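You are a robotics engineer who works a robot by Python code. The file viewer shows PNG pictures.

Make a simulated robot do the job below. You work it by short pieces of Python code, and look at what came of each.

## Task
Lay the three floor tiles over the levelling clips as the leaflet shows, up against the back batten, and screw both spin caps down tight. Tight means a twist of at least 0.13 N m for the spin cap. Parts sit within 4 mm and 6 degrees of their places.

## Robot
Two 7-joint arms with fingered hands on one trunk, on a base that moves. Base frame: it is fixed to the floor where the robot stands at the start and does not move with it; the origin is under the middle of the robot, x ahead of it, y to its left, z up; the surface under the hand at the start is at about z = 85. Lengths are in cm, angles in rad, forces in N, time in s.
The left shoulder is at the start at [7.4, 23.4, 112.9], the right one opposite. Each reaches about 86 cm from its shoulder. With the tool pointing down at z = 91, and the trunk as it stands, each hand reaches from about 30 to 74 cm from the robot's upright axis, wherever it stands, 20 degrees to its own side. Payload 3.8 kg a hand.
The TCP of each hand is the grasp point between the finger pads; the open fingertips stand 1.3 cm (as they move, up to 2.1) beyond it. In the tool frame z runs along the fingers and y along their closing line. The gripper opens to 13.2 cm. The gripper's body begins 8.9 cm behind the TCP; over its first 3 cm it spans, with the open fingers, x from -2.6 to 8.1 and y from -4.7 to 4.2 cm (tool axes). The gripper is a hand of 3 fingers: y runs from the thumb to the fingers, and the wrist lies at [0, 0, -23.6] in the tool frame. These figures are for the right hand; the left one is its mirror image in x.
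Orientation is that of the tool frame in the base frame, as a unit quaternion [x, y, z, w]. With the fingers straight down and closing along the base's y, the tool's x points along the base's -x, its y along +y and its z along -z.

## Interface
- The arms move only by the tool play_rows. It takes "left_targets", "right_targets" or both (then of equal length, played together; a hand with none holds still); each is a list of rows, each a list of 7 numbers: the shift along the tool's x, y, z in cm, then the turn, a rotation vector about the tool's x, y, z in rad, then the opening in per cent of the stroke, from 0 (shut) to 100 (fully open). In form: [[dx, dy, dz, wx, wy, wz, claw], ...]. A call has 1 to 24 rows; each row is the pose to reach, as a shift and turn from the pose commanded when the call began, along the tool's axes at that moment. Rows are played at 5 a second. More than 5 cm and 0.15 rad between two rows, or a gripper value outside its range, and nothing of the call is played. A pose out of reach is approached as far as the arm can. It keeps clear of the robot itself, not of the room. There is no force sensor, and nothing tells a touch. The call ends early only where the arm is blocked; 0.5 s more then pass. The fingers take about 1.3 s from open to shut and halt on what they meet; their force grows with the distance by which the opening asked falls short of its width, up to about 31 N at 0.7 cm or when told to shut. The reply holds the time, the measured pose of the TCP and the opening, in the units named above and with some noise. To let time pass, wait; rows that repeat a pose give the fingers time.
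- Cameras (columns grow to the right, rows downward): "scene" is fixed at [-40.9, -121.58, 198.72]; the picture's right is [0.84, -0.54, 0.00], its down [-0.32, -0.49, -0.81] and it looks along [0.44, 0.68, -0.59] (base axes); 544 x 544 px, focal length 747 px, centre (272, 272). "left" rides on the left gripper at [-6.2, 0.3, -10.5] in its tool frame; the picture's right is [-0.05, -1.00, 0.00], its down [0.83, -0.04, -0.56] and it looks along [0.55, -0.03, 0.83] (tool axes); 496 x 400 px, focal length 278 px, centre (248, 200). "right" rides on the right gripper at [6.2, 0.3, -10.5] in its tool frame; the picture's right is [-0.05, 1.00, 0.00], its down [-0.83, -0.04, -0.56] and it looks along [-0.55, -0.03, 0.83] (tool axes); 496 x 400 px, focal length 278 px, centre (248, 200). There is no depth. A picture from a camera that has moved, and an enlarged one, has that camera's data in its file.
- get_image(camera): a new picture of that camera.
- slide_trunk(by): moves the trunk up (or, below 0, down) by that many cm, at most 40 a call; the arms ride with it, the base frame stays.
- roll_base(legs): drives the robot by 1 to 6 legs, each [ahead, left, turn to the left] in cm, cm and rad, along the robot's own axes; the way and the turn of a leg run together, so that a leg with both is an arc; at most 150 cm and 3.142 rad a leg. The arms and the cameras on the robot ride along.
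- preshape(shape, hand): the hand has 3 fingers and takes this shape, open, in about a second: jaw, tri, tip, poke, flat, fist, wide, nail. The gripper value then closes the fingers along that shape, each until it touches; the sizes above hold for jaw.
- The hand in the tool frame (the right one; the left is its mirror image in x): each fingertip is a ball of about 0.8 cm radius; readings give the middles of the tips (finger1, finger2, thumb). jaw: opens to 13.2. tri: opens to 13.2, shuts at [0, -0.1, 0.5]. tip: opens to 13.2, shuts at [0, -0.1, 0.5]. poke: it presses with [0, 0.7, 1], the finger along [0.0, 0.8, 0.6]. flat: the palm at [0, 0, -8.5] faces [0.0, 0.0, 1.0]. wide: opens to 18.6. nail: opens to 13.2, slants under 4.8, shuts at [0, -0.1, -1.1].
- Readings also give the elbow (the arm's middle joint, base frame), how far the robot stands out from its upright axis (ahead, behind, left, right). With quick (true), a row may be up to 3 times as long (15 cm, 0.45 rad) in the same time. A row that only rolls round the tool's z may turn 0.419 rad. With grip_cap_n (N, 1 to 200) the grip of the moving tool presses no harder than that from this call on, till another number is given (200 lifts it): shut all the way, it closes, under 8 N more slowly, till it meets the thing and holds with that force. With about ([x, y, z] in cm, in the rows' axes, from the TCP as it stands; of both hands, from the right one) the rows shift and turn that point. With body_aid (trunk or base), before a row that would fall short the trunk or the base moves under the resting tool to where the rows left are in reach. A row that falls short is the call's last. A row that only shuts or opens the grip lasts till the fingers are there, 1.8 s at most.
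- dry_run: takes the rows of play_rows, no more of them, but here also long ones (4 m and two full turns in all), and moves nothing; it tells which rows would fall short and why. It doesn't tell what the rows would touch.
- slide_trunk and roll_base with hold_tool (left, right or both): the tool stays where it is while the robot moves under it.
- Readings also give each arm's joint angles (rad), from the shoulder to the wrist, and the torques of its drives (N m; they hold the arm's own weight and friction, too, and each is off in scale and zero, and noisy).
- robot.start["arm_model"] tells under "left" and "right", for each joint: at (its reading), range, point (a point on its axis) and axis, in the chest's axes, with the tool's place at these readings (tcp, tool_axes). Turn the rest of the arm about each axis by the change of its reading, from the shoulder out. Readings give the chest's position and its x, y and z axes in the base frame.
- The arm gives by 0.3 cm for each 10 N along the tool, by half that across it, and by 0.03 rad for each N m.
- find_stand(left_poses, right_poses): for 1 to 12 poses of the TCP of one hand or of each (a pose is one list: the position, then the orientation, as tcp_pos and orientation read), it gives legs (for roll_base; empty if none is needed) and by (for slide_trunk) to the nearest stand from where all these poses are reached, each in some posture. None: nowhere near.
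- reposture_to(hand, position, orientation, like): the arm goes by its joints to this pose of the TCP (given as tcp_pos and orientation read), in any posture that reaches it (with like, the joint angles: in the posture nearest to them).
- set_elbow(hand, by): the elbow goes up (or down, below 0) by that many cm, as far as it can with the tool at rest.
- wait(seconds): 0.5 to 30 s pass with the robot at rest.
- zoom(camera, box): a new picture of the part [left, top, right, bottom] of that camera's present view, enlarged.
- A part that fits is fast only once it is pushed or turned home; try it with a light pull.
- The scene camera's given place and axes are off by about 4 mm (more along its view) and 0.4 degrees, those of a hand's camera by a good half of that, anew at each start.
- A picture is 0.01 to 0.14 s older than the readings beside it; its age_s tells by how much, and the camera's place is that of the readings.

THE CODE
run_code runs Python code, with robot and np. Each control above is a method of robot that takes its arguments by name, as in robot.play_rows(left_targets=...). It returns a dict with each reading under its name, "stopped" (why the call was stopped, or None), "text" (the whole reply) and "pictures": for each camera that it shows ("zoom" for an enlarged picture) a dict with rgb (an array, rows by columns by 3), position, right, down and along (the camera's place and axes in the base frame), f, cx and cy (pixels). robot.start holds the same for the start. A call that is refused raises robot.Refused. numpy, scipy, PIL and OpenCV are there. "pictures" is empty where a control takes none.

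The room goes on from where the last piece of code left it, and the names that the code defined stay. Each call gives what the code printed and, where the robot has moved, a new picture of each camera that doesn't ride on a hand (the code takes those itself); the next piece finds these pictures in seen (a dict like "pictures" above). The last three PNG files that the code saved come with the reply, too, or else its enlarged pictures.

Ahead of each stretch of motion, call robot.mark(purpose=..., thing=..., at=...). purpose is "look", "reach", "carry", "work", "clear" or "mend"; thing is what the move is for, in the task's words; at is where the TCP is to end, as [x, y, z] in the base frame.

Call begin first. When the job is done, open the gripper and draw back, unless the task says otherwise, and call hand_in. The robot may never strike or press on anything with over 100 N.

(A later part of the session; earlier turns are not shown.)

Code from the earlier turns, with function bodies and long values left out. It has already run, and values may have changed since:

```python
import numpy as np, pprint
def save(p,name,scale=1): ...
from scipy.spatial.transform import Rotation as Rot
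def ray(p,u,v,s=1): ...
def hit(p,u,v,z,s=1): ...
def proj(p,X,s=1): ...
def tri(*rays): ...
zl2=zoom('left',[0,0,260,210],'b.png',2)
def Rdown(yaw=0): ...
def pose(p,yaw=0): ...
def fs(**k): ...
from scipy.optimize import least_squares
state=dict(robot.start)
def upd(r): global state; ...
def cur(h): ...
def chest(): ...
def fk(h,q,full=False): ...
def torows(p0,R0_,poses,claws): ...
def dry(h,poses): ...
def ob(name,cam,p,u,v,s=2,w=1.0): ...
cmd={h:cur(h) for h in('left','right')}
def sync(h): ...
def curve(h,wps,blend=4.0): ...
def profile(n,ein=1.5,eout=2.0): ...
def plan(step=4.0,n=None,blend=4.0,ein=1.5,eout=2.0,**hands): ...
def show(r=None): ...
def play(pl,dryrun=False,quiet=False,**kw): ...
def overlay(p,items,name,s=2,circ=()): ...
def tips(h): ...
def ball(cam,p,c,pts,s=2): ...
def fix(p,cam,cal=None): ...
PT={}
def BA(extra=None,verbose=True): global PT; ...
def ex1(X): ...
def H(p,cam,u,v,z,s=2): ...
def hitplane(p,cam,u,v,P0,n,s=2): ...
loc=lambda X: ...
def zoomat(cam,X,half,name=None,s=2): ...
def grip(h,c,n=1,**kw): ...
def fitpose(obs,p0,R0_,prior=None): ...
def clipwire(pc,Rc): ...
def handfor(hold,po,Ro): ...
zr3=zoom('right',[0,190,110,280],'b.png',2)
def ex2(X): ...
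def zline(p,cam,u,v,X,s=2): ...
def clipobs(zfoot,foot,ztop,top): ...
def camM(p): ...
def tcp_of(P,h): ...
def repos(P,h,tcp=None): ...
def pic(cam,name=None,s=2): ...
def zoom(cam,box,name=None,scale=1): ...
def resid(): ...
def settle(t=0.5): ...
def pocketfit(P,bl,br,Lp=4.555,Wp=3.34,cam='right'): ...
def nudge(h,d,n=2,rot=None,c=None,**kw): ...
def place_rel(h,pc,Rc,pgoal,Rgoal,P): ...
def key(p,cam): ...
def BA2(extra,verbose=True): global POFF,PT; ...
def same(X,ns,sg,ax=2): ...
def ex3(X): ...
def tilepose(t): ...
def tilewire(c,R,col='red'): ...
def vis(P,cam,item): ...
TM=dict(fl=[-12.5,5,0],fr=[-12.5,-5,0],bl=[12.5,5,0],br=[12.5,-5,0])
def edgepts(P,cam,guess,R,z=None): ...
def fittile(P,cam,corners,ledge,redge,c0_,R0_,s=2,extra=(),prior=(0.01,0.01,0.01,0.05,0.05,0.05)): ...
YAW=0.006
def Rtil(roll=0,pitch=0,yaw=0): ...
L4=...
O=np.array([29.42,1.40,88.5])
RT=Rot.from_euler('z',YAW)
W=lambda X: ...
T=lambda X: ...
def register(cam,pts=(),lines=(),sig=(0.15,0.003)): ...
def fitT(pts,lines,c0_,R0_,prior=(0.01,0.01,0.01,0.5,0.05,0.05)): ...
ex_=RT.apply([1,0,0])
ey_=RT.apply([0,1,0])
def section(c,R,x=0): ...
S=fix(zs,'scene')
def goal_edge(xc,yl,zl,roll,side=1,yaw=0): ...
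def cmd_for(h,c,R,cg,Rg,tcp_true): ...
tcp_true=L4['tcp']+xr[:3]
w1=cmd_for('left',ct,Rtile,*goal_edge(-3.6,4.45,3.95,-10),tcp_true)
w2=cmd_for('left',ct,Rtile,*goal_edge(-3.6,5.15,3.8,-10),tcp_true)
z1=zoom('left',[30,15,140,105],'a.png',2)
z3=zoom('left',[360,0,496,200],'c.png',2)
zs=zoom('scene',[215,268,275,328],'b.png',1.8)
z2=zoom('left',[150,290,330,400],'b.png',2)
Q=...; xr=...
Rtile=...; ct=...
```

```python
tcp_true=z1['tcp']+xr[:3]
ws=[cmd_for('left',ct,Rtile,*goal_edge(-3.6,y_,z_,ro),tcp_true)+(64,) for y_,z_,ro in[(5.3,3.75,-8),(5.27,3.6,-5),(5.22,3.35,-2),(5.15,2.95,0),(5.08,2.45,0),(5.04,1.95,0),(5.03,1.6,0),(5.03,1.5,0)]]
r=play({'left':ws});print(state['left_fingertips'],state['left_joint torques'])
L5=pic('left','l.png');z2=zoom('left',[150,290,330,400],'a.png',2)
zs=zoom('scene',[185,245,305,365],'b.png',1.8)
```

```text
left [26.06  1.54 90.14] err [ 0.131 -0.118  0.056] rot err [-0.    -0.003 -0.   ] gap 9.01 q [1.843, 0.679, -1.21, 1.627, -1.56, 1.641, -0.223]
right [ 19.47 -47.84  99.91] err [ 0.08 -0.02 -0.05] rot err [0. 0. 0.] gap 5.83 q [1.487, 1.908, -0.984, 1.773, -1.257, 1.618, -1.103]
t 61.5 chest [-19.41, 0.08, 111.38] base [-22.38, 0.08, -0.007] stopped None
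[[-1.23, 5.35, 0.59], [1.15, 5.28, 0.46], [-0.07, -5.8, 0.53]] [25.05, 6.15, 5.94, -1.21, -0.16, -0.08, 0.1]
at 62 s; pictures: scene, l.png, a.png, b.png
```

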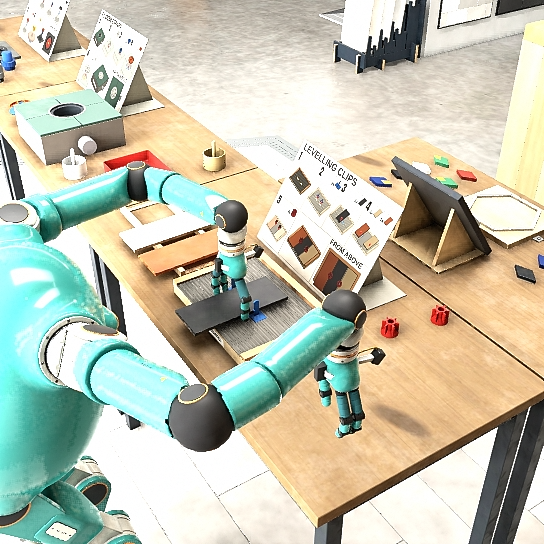

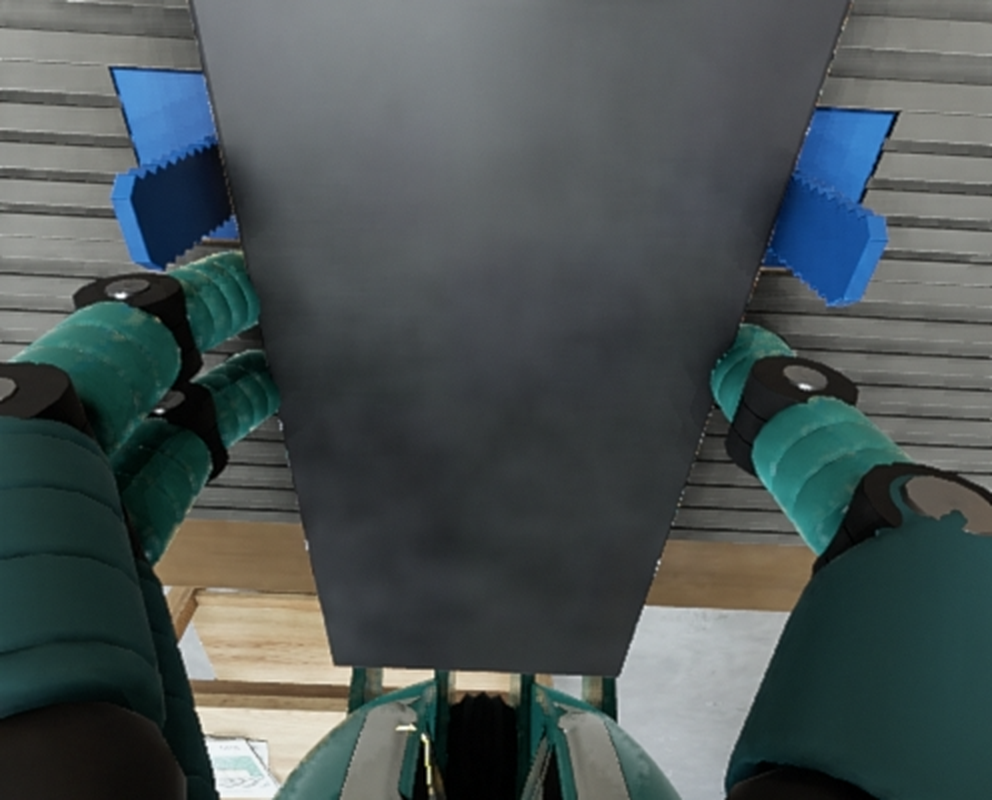

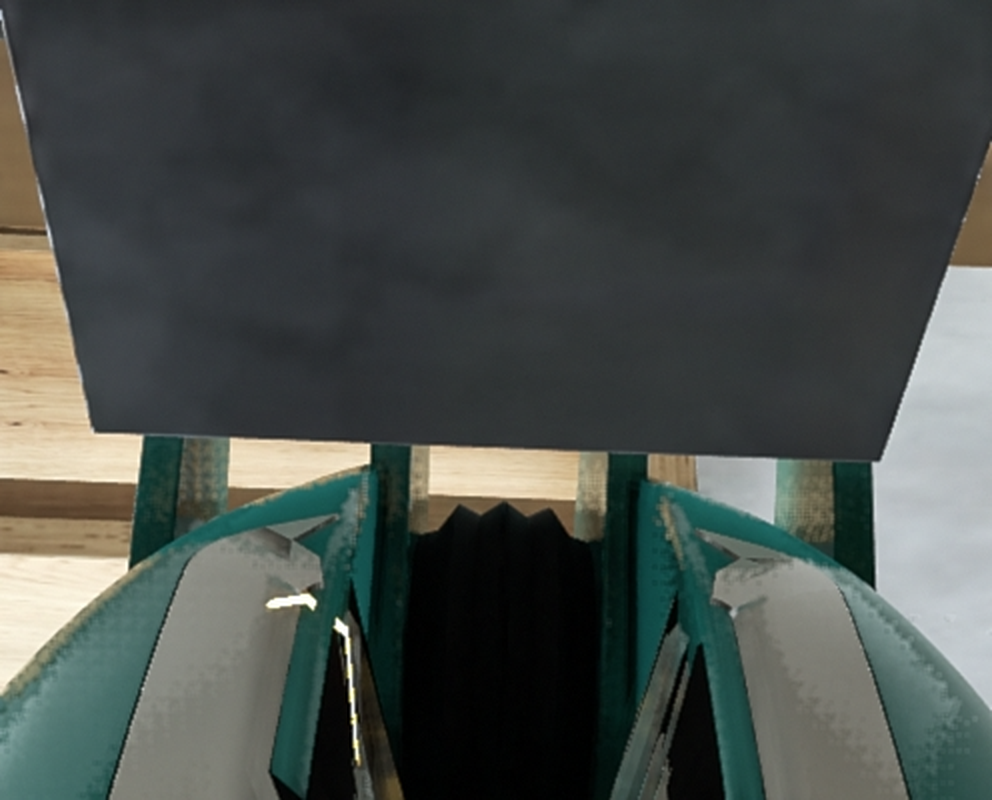

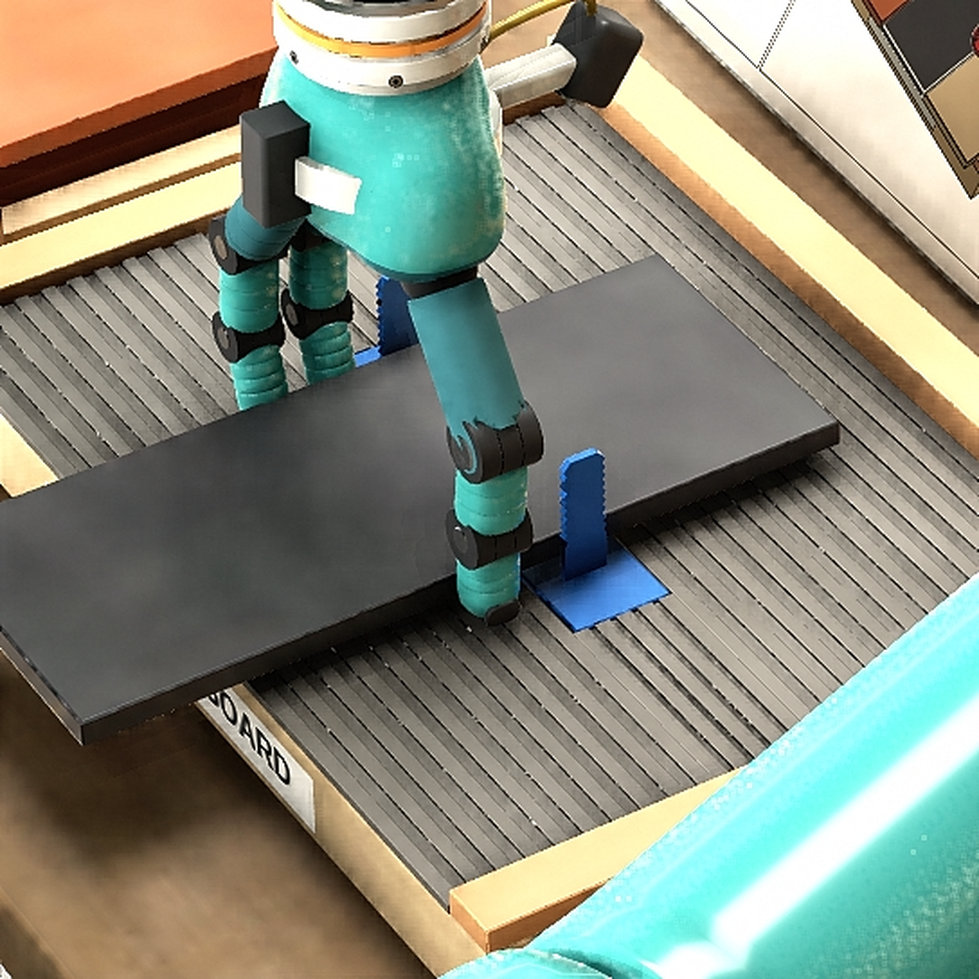

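```python
Q,xr=register('left',[(L5,PT['p1_bl'],109,67),(L5,PT['p2_br'],900,111)],[(L5,W([-10.43,0,0]),ey_,250,520),(L5,W([-10.43,0,0]),ey_,740,542)])
ct,Rtile=fitT([(Q(z2),TM['fl'],92,431,2),(Q(z2),TM['fr'],880,461,2)],[(Q(L5),5,-0.07,189,0,2),(Q(L5),5,-0.07,242,245,2),(Q(L5),-5,-0.07,851,0,2),(Q(L5),-5,-0.07,745,322,2)],np.array([26,1.4,90]),Rtil(0))
print(section(ct,Rtile));print('tips',np.array([T(x+xr[:3]) for x in tips('left')]))
S=fix(zs,'scene');print([ (proj(S,ct+Rtile.apply(TM[k]),1.8)) for k in('fr','bl','br')],'seen (79,722) (656,253) (838,421)')
```

```text
register [ 0.046  0.061 -0.069] [ 0.137  0.039 -0.069] res [ 0.003 -0.008 -0.003  0.004 -0.011  0.007]
tile rms 0.024 centre(tray) [-3.545 -0.031  1.546] yaw,pitch,roll [-0.3   -0.58   0.239]
[[ 4.951  1.602]
 [ 4.954  0.802]
 [-5.049  1.561]
 [-5.046  0.761]]
tips [[-2.074  5.572  1.007]
 [-4.451  5.509  1.189]
 [-3.278 -5.574  0.981]]
[array([ 79.497, 726.226]), array([658.467, 251.514]), array([839.598, 422.033])] seen (79,722) (656,253) (838,421)
at 62 s; pictures: none, as the robot has not moved
```

```python
r=nudge('left',[0,0.03,-0.2],n=2,quiet=True);print(state['left_joint torques'])
r=grip('left',64,n=2,grip_cap_n=2)
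zs=zoom('scene',[185,245,305,365],'b.png',1.8);L5=pic('left','l.png')
```

```text
[24.9, 5.61, 5.9, -1.6, -0.14, -0.02, 0.01]
left [26.12  1.47 89.87] err [ 0.191 -0.218 -0.014] rot err [-0.002 -0.001  0.   ] gap 9.32 q [1.841, 0.679, -1.211, 1.625, -1.564, 1.639, -0.225]
right [ 19.47 -47.84  99.91] err [ 0.08 -0.02 -0.05] rot err [-0.002  0.     0.   ] gap 5.83 q [1.487, 1.908, -0.984, 1.773, -1.258, 1.618, -1.103]
t 63.1 chest [-19.41, 0.09, 111.38] base [-22.38, 0.08, -0.007] stopped None
[[-1.11, 5.39, 0.51], [1.2, 5.38, 0.5], [0.0, -5.86, 0.47]]
at 63 s; pictures: scene, b.png, l.png
```

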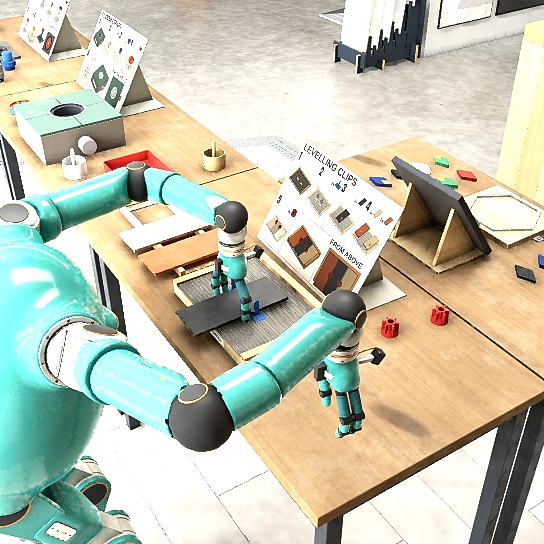

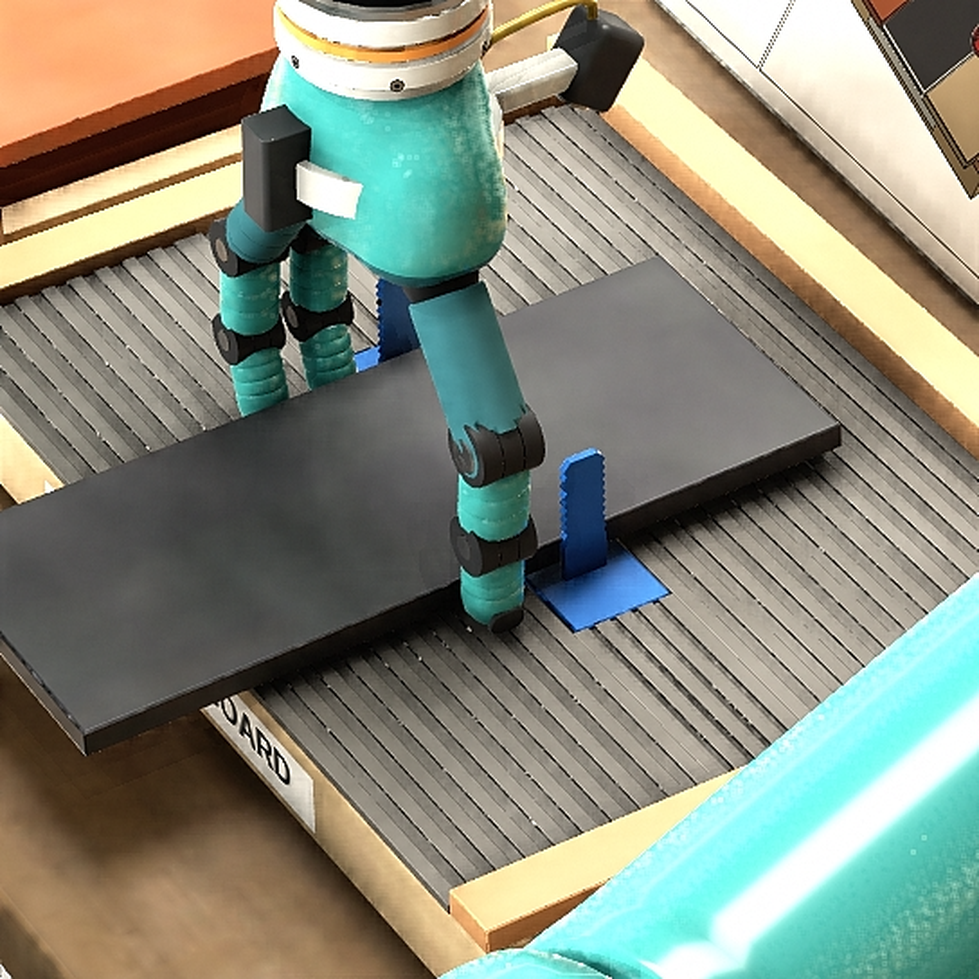

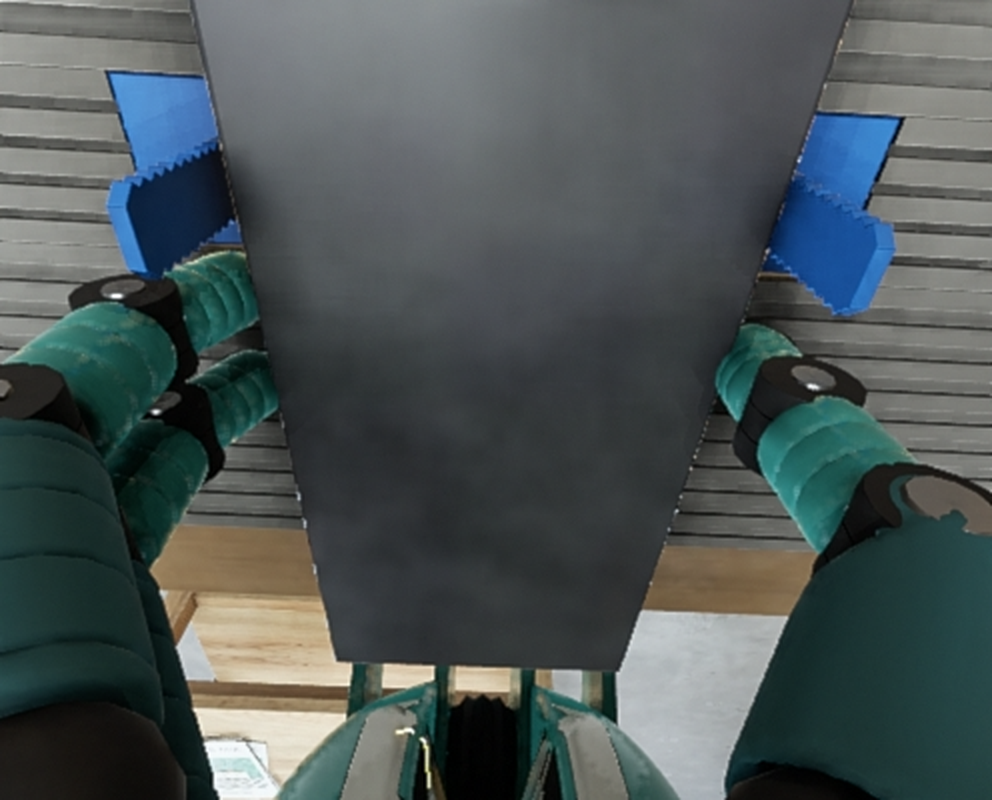

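```python
c0=cmd['left']
r=play({'left':[(c0[0],c0[1],c) for c in(74,78,86)]});print(state['left_fingertips'],state['left_joint torques'])
zs=zoom('scene',[185,245,305,365],'b.png',1.8);L5=pic('left','l.png');z2=zoom('left',[150,280,330,390],'a.png',2)
```

```text
left [26.12  1.47 89.86] err [ 0.191 -0.218 -0.024] rot err [-0.004 -0.001  0.   ] gap 11.3 q [1.84, 0.679, -1.211, 1.625, -1.564, 1.637, -0.225]
right [ 19.44 -47.84  99.91] err [ 0.05 -0.02 -0.05] rot err [0. 0. 0.] gap 5.83 q [1.487, 1.908, -0.986, 1.773, -1.258, 1.618, -1.103]
t 64.9 chest [-19.44, 0.08, 111.38] base [-22.38, 0.08, -0.007] stopped None
[[-1.12, 6.55, 0.53], [1.22, 6.39, 0.51], [-0.03, -6.61, 0.38]] [22.58, 5.52, 4.62, -1.36, -0.05, 0.04, 0.06]
at 65 s; pictures: scene, b.png, l.png, a.png
```

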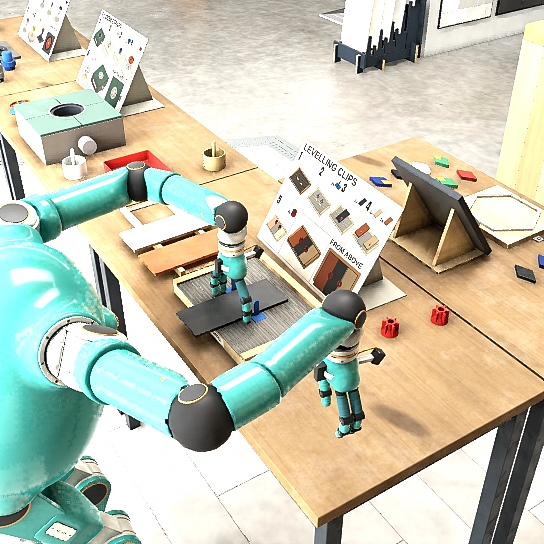

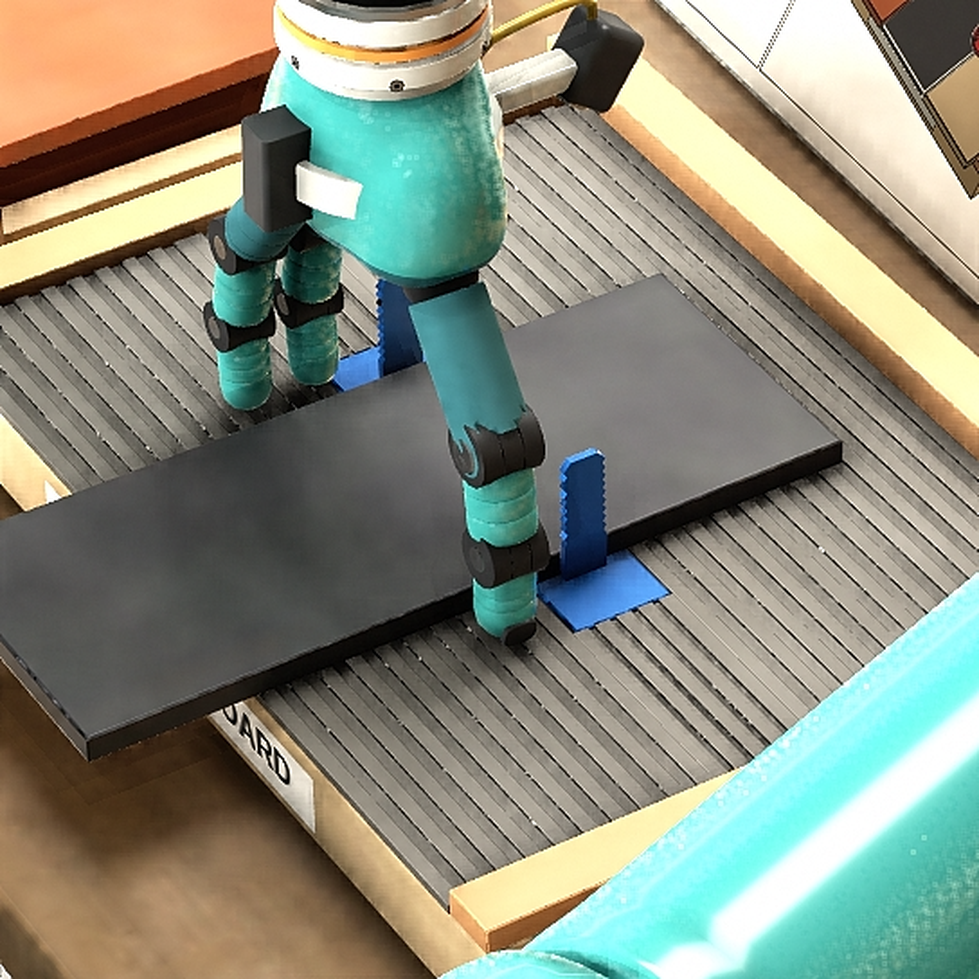

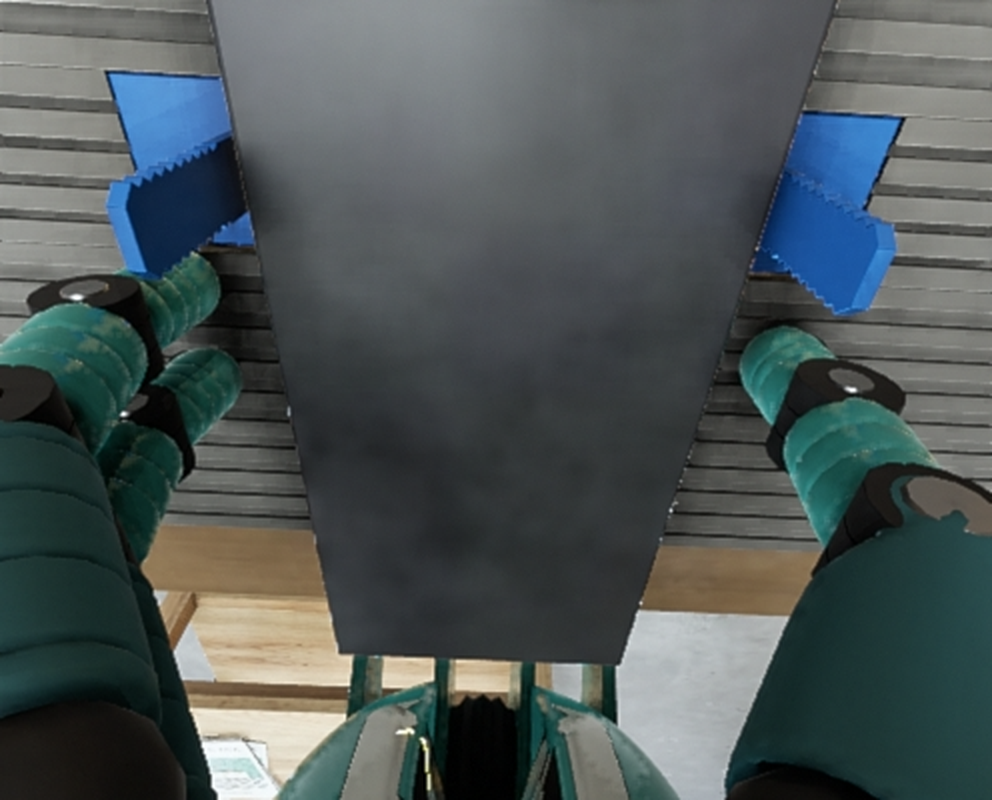

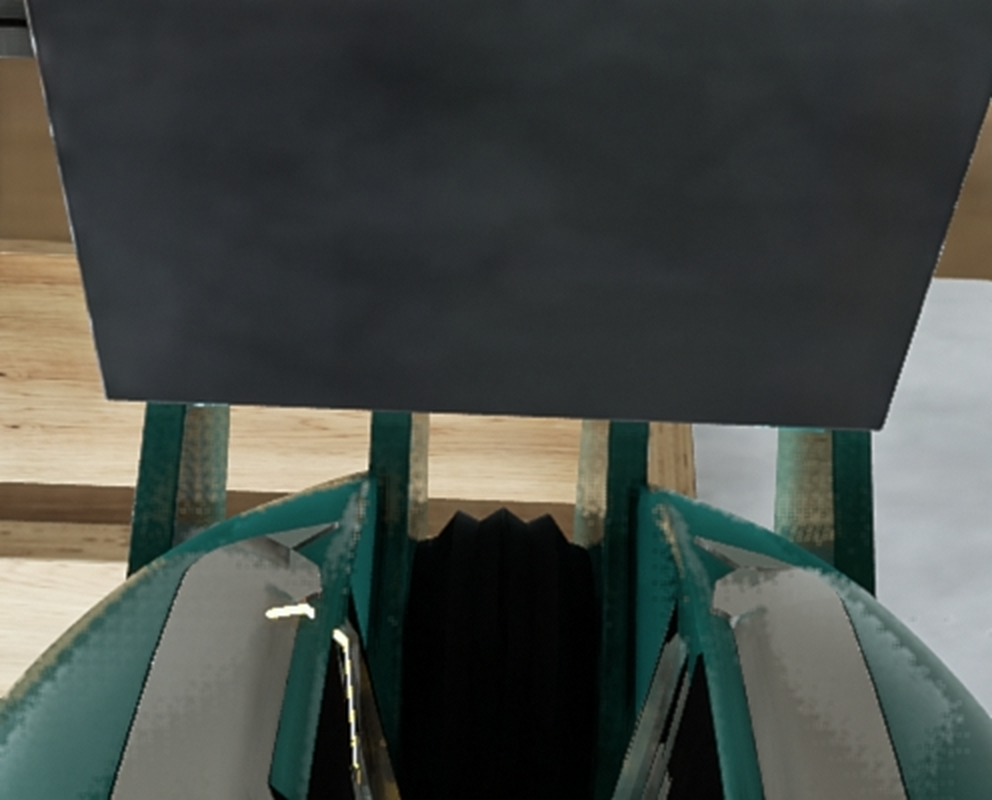

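```python
Rp=Rdown(YAW+np.radians(7.6))
pl=plan(step=3.5,blend=1.5,left=[(W([-5.5,0.2,3.0]),cmd['left'][1],86),(W([-18.6,0.15,3.0]),Rp,56),(W([-18.5,0.15,0.9]),Rp,56)])
r=play(pl,dryrun=True)
robot.mark(purpose='reach',thing='dark floor tile',at=[float(x) for x in W([-18.5,0.15,0.9])])
r=play(pl,grip_cap_n=200);print(state['left_fingertips'],state['left_joint torques']);print(np.array([T(x) for x in tips('left')]))
L6=pic('left','l.png');zs=zoom('scene',[160,240,300,380],'b.png',1.8)
```

```text
7 rows; every row is in reach
left fingertips at the last pose, as now bent (base frame): [[11.4, 8.0, 88.9], [9.1, 7.5, 88.9], [12.0, -5.2, 89.0]]
left [11.1   1.45 89.16] err [ 0.181  0.011 -0.24 ] rot err [0.002 0.    0.001] gap 6.64 q [1.805, 0.707, -1.222, 2.176, -1.58, 1.614, 0.422]
right [ 19.44 -47.83  99.93] err [ 0.05 -0.01 -0.03] rot err [0. 0. 0.] gap 5.83 q [1.482, 1.904, -0.991, 1.773, -1.26, 1.613, -1.103]
t 66.7 chest [-19.31, 0.1, 111.73] base [-22.38, 0.08, -0.007] stopped None
[[-1.21, 4.02, 0.54], [1.24, 4.05, 0.43], [-0.01, -4.18, 0.42]] [18.25, 3.7, 4.4, -1.22, -0.16, -0.05, 0.07]
[[-17.658   4.307   0.128]
 [-20.09    4.009   0.238]
 [-17.751  -3.98    0.232]]
at 67 s; pictures: scene, l.png, b.png
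```

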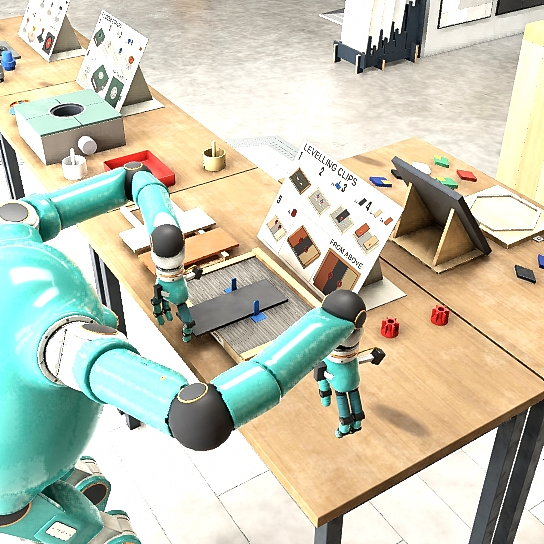

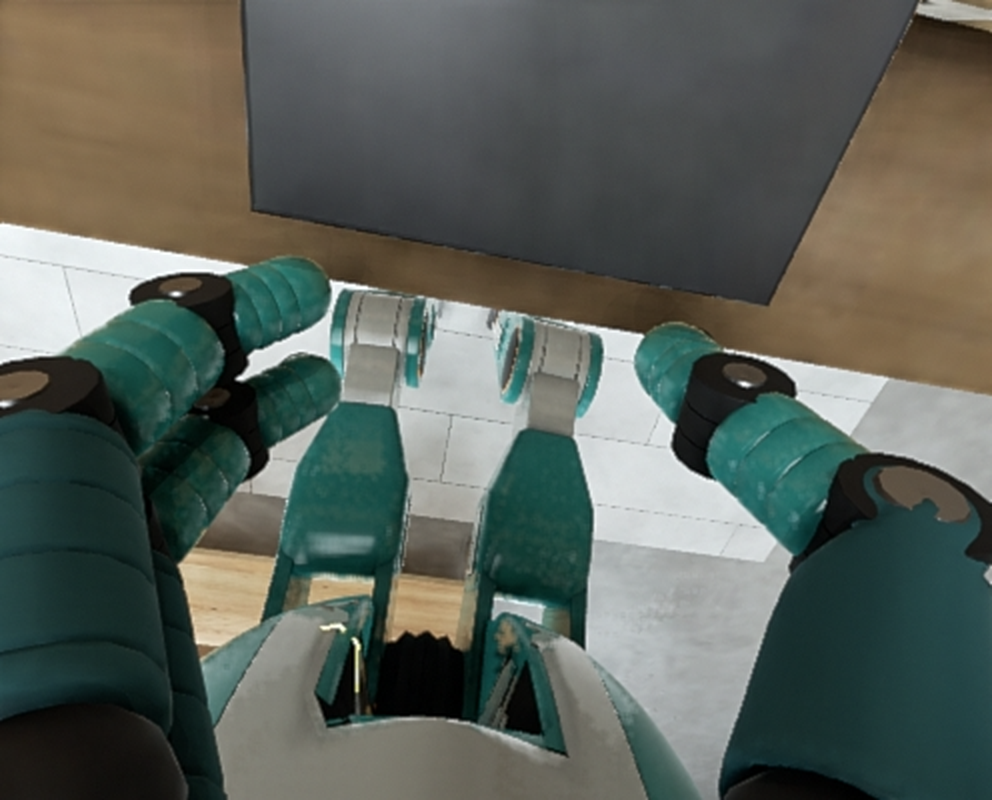

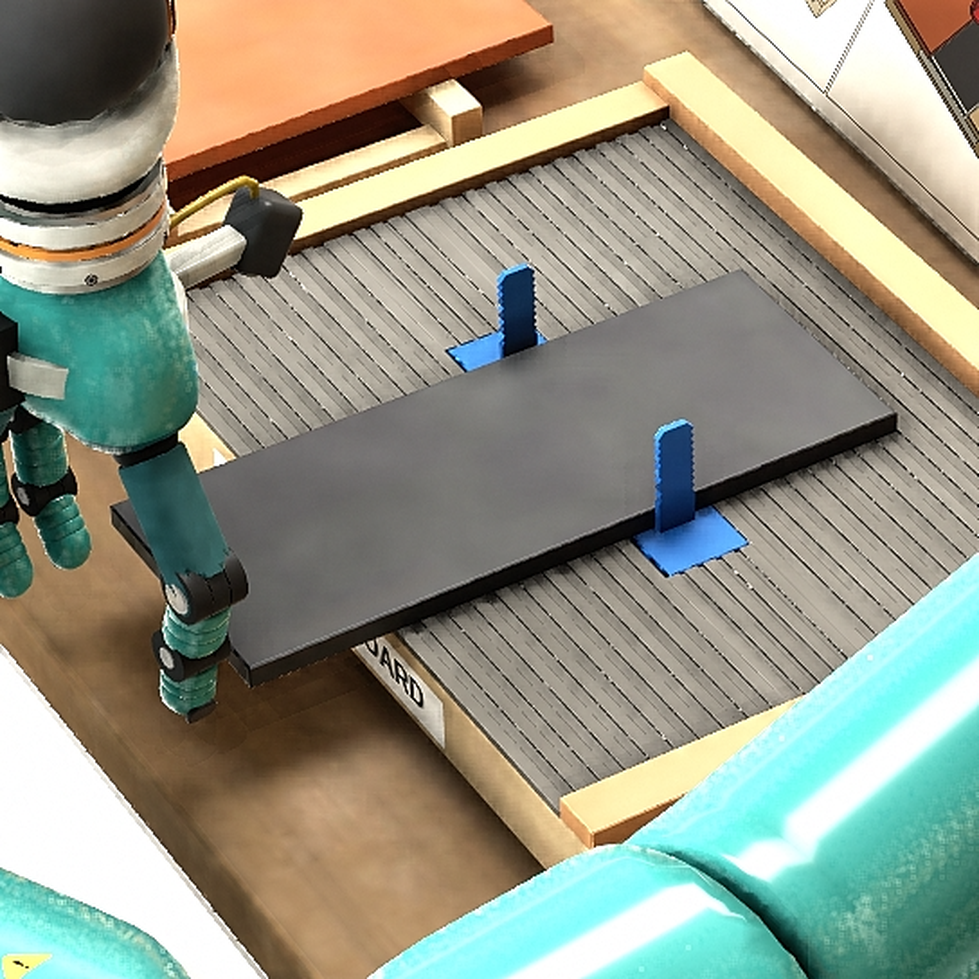

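```python
print('front (left cam)',T(H(L6,'left',251,209,89.3)),T(H(L6,'left',769,305,89.3)))
print('scene',[T(H(zs,'scene',*q,89.3,1.8)) for q in[(111,508),(250,667),(738,270),(896,413)]],'batten foot',[T(H(zs,'scene',*q,88.5,1.8)) for q in[(668,116),(979,396)]])
robot.mark(purpose='work',thing='dark floor tile',at=[float(x) for x in W([-13.8,0.15,1.0])])
r=play(plan(n=8,left=[(W([-13.85,0.1,1.0]),Rp,56)]));print(state['left_fingertips'],state['left_joint torques']);print(np.array([T(x) for x in tips('left')]))
L6=pic('left','l.png');zs=zoom('scene',[170,240,310,380],'b.png',1.8);zs2=zoom('scene',[255,265,305,315],'c.png',1.8)
```

```text
front (left cam) [-15.914   4.853   0.8  ] [-15.932  -5.197   0.8  ]
scene [array([-15.88 ,   4.881,   0.8  ]), array([-15.805,  -4.865,   0.8  ]), array([8.966, 4.973, 0.8  ]), array([ 9.085, -4.971,  0.8  ])] batten foot [array([12.552, 15.554,  0.   ]), array([12.62 , -4.866,  0.   ])]
left [15.65  1.58 89.37] err [ 0.08   0.163 -0.13 ] rot err [ 0.002  0.004 -0.005] gap 7.29 q [1.805, 0.724, -1.215, 2.032, -1.573, 1.618, 0.26]
right [ 19.48 -47.87 100.  ] err [ 0.09 -0.05  0.04] rot err [0. 0. 0.] gap 5.83 q [1.482, 1.904, -0.991, 1.773, -1.26, 1.613, -1.103]
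t 68.7 chest [-19.53, -0.03, 111.73] base [-22.39, 0.08, -0.007] stopped None
[[-1.16, 4.48, 0.49], [1.22, 4.56, 0.46], [0.06, -4.59, 0.39]] [21.61, 7.13, 5.31, -2.94, -2.26, 0.18, 0.1]
[[-13.192   4.855   0.386]
 [-15.563   4.63    0.425]
 [-13.244  -4.297   0.47 ]]
at 69 s; pictures: scene, l.png, b.png, c.png
```

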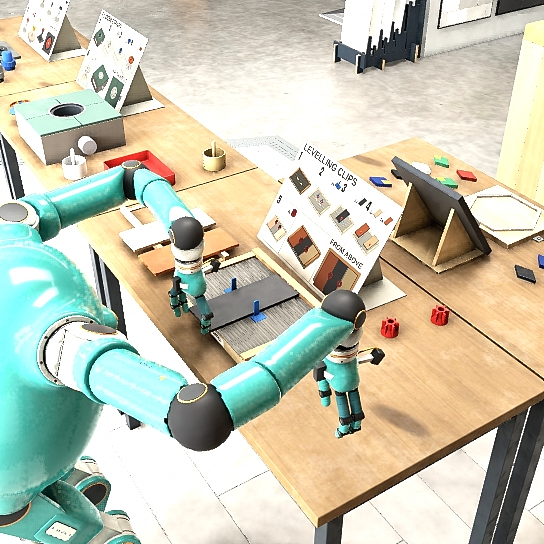

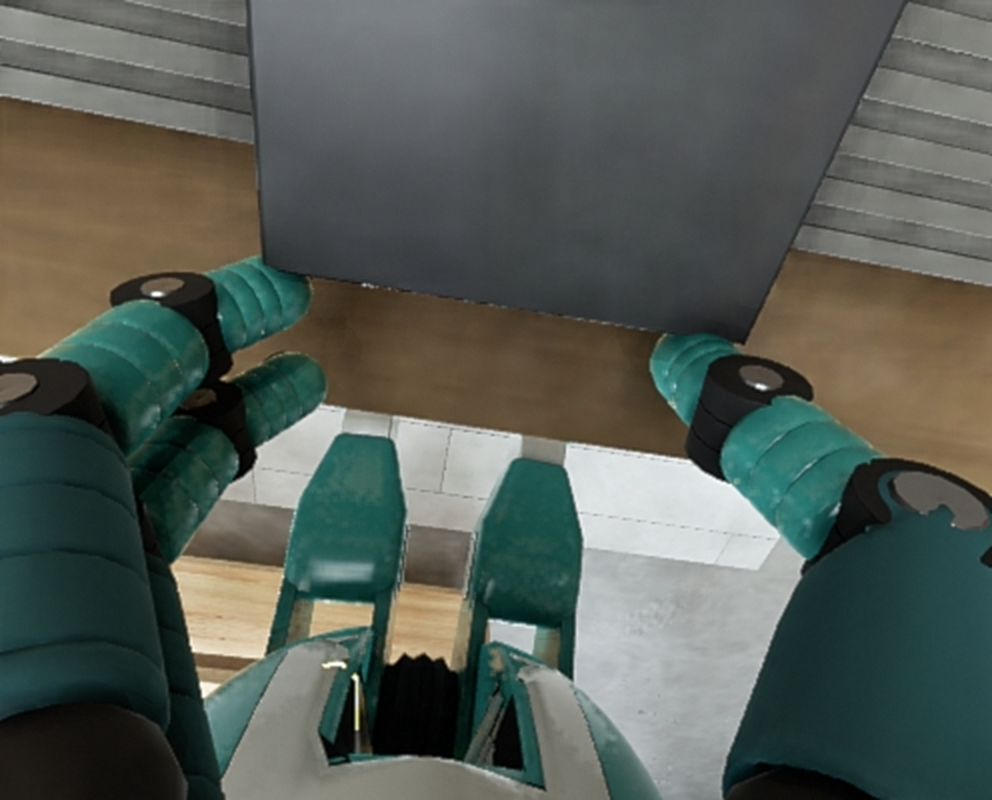

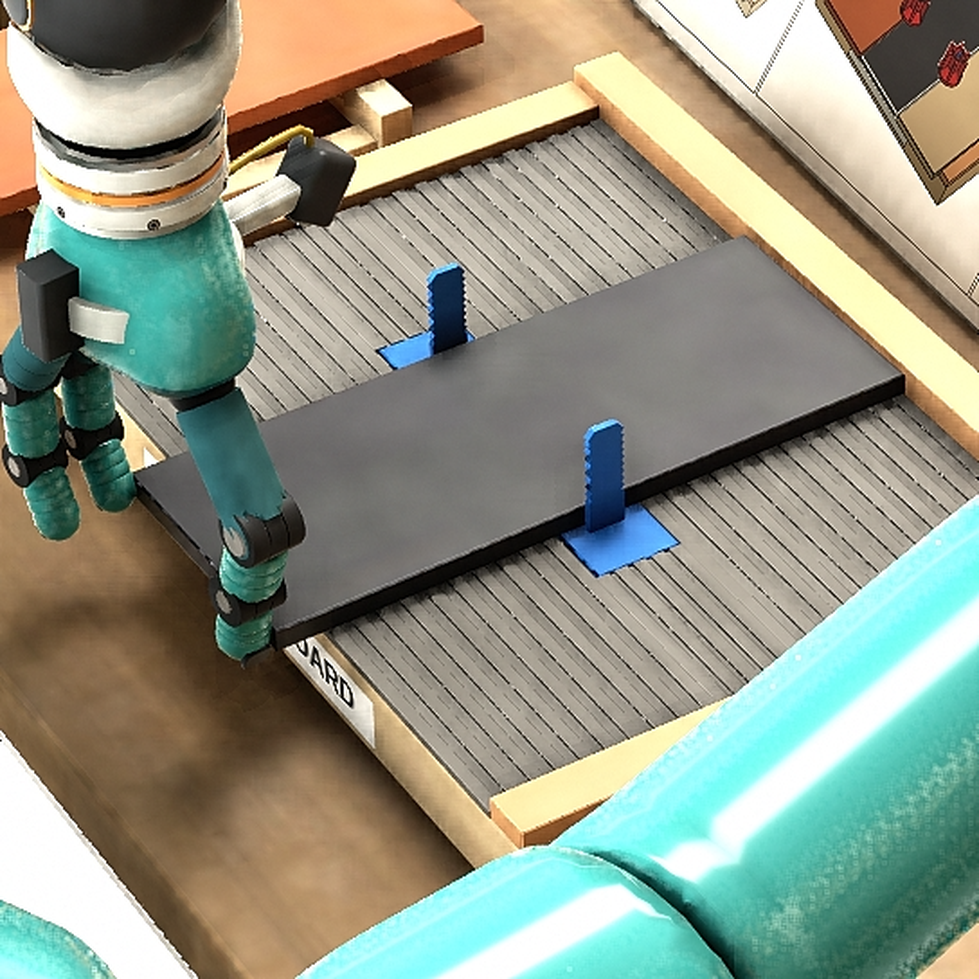

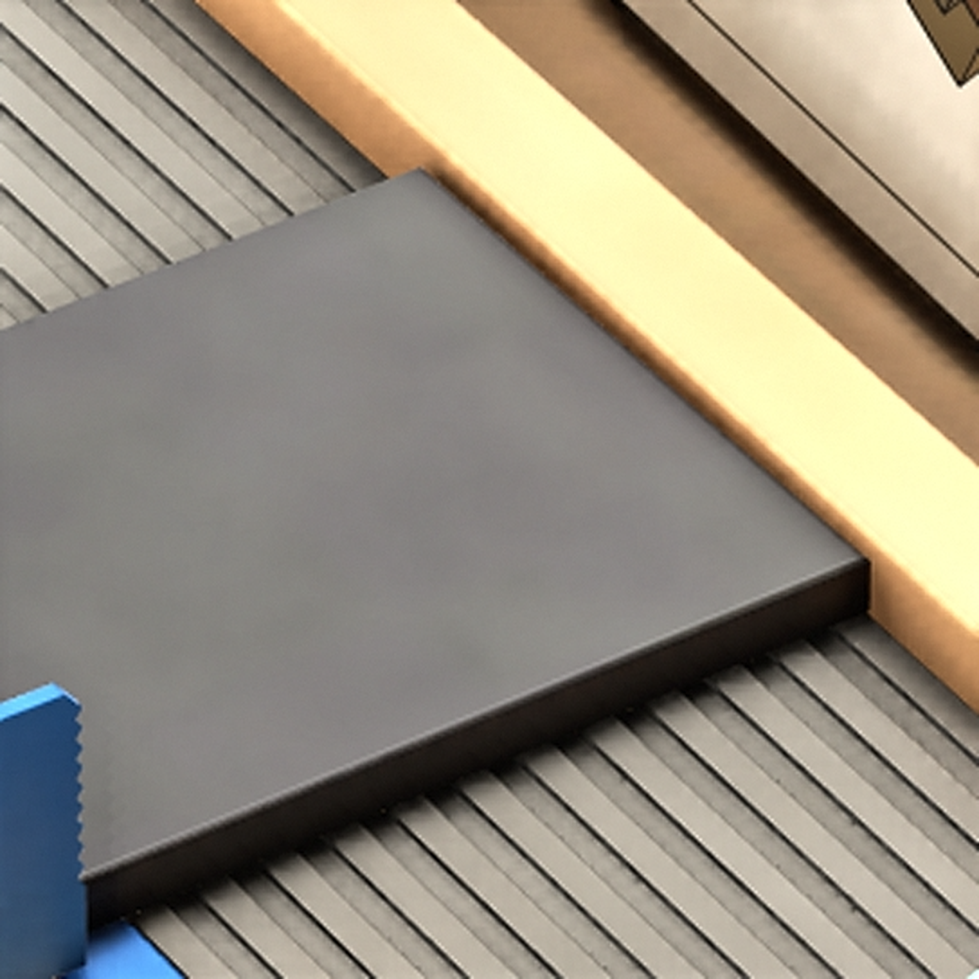

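```python
print('dark front',T(H(L6,'left',265,266,89.3)),T(H(L6,'left',746,343,89.3)),'tray front',T(H(L6,'left',100,114,88.5)),T(H(L6,'left',900,268,88.5)))
for z_ in(85.9,86.1,86.3): print(z_,'bar',H(zl2,'left',770,400,z_)[1],H(zr3,'right',640,440,z_)[1],H(zr3,'right',620,538,z_)[1])
cR,yR=tilepose('red');print(cR,np.degrees(yR))
gR=cR+Rot.from_euler('z',yR).apply([-0.1,0.05,0]);gR[2]=87.72
c0=cmd['left']
robot.mark(purpose='reach',thing='red floor tile',at=[float(x) for x in gR])
pl=plan(step=4,blend=2.5,left=[(c0[0]+[-1.6,0,0.6],c0[1],56),(c0[0]+[-1,3,6],c0[1],62),(gR+[-1,-2,7.5],Rdown(yR),88),(gR+[0,0,2.4],Rdown(yR),88)])
r=play(pl);print(state['left_fingertips'])
L3=pic('left');print(L3['raw']-L3['position'])
overlay(fix(L3,'left'),[vis(L3,'left',tilewire(cR,Rot.from_euler('z',yR)))],'l.png',2,[(c,0.78,'yellow') for c in tips('left')])
zs=zoom('scene',[170,240,310,380],'b.png',1.8)
```

```text
dark front [-12.499   4.829   0.8  ] [-12.358  -5.127   0.8  ] tray front [-10.463   7.944   0.   ] [-10.448  -8.002   0.   ]
85.9 bar 23.502170418946672 23.352200697714814 24.654599114676504
86.1 bar 23.472550787765385 23.133669939965678 24.42235655119357
86.3 bar 23.442931156584095 22.915139182216528 24.190113987710614
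[29.27  30.314 87.737] 1.636734479394206
left [29.23 30.51 90.  ] err [ 0.061  0.148 -0.12 ] rot err [0.    0.    0.001] gap 11.64 q [1.585, 1.354, -1.103, 1.733, -1.511, 1.562, -0.789]
right [ 19.53 -47.82  99.95] err [ 0.14  0.   -0.01] rot err [-0.002  0.     0.   ] gap 5.83 q [1.485, 1.908, -0.986, 1.773, -1.258, 1.616, -1.103]
t 71.5 chest [-19.28, 0.08, 111.6] base [-22.38, 0.08, -0.007] stopped None
[[-1.2, 6.57, 0.59], [1.23, 6.64, 0.6], [-0.02, -6.69, 0.42]]
[0.05  0.096 0.034]
at 72 s; pictures: scene, l.png, b.png
```

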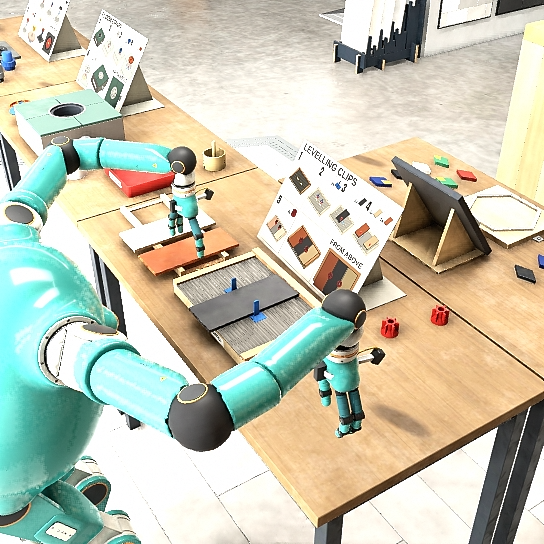

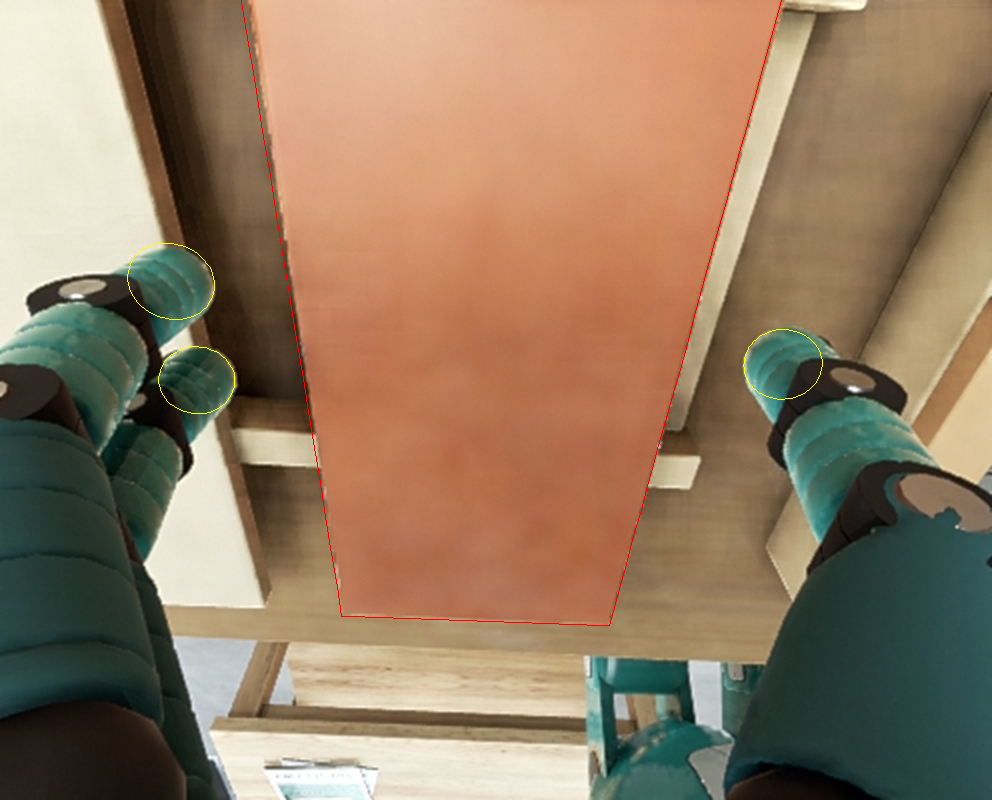

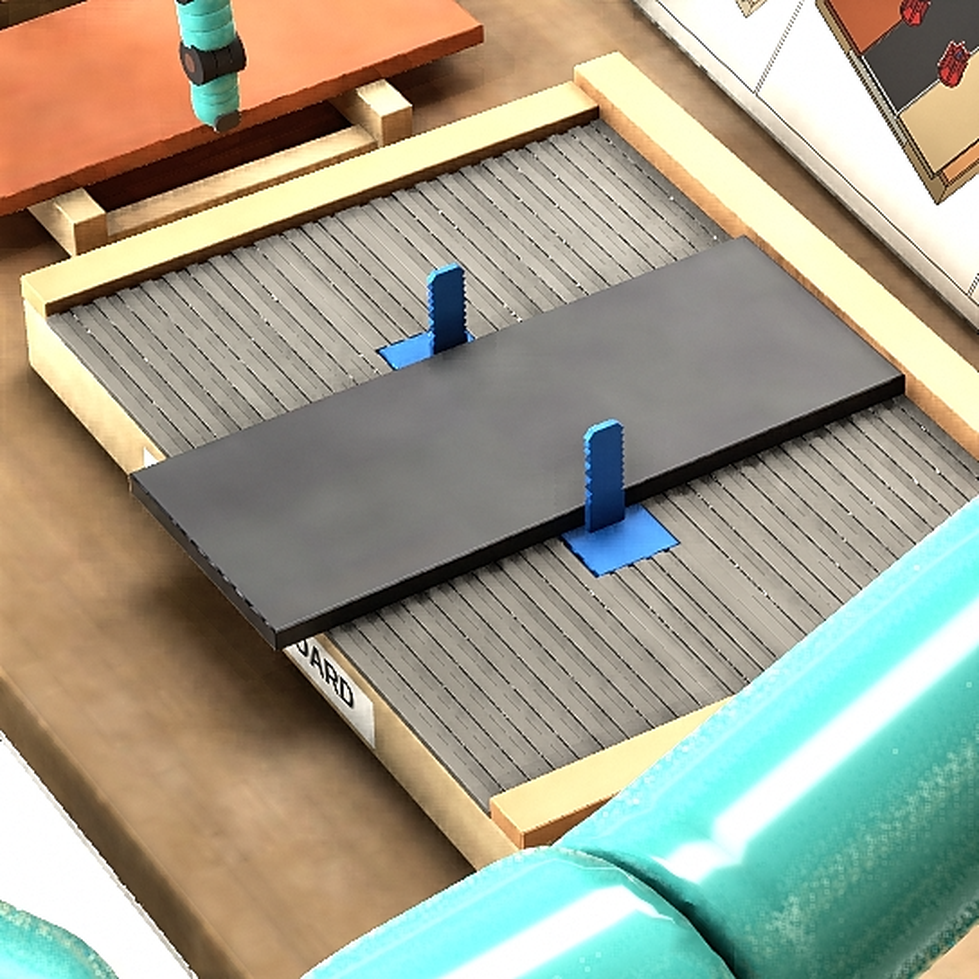

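```python
print('dark (scene)',[T(H(zs,'scene',*q,89.3,1.8)) for q in[(130,476),(277,632),(746,237),(904,375)]])
g=gR+[0,-0.2,0.0]
r=play(plan(n=4,left=[(g,Rdown(yR),88)]));print(state['left_fingertips'],tips('left'))
L3=pic('left');print(L3['raw']-L3['position'])
a=H(L3,'left',0,0,87.74)
overlay(fix(L3,'left'),[vis(L3,'left',tilewire(cR,Rot.from_euler('z',yR)))],'a.png',2,[(c,0.78,'yellow') for c in tips('left')])
if abs(cur('left')[0][2]-87.72)<0.22:
    r=grip('left',64);print(tips('left'))
    Lg=pic('left');overlay(fix(Lg,'left'),[vis(Lg,'left',tilewire(cR,Rot.from_euler('z',yR)))],'l.png',2,[(c,0.78,'yellow') for c in tips('left')])
    z=zoom('left',[70,115,190,212],'c.png',2)
```

```text
dark (scene) [array([-12.578,   4.807,   0.8  ]), array([-12.337,  -5.019,   0.8  ]), array([12.39,  5.16,  0.8 ]), array([12.545, -4.641,  0.8  ])]
left [29.46 30.21 87.82] err [0.291 0.048 0.1  ] rot err [0.002 0.    0.001] gap 11.64 q [1.55, 1.33, -1.117, 1.728, -1.546, 1.522, -0.78]
right [ 19.52 -47.81  99.93] err [ 0.13  0.01 -0.03] rot err [0. 0. 0.] gap 5.83 q [1.485, 1.908, -0.988, 1.773, -1.258, 1.616, -1.103]
t 72.6 chest [-19.29, 0.08, 111.6] base [-22.38, 0.08, -0.007] stopped None
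[[-1.2, 6.57, 0.59], [1.23, 6.64, 0.6], [-0.02, -6.69, 0.42]] [[30.462 36.814 87.243]
 [28.031 36.811 87.233]
 [29.681 23.524 87.387]]
[ 0.088  0.03  -0.162]
left [29.43 30.21 87.85] err [0.261 0.048 0.13 ] rot err [-0.002 -0.002  0.001] gap 9.52 q [1.548, 1.332, -1.115, 1.731, -1.545, 1.52, -0.78]
right [ 19.52 -47.81  99.93] err [ 0.13  0.01 -0.03] rot err [-0.002  0.     0.   ] gap 5.83 q [1.485, 1.908, -0.988, 1.773, -1.258, 1.616, -1.103]
t 73.9 chest [-19.29, 0.09, 111.6] base [-22.38, 0.08, -0.007] stopped None
[[-1.2, 5.51, 0.62], [1.21, 5.42, 0.55], [-0.03, -5.48, 0.55]]
[[30.465 35.752 87.221]
 [28.059 35.59  87.287]
 [29.625 24.732 87.311]]
at 74 s; pictures: scene, a.png, l.png, c.png
```

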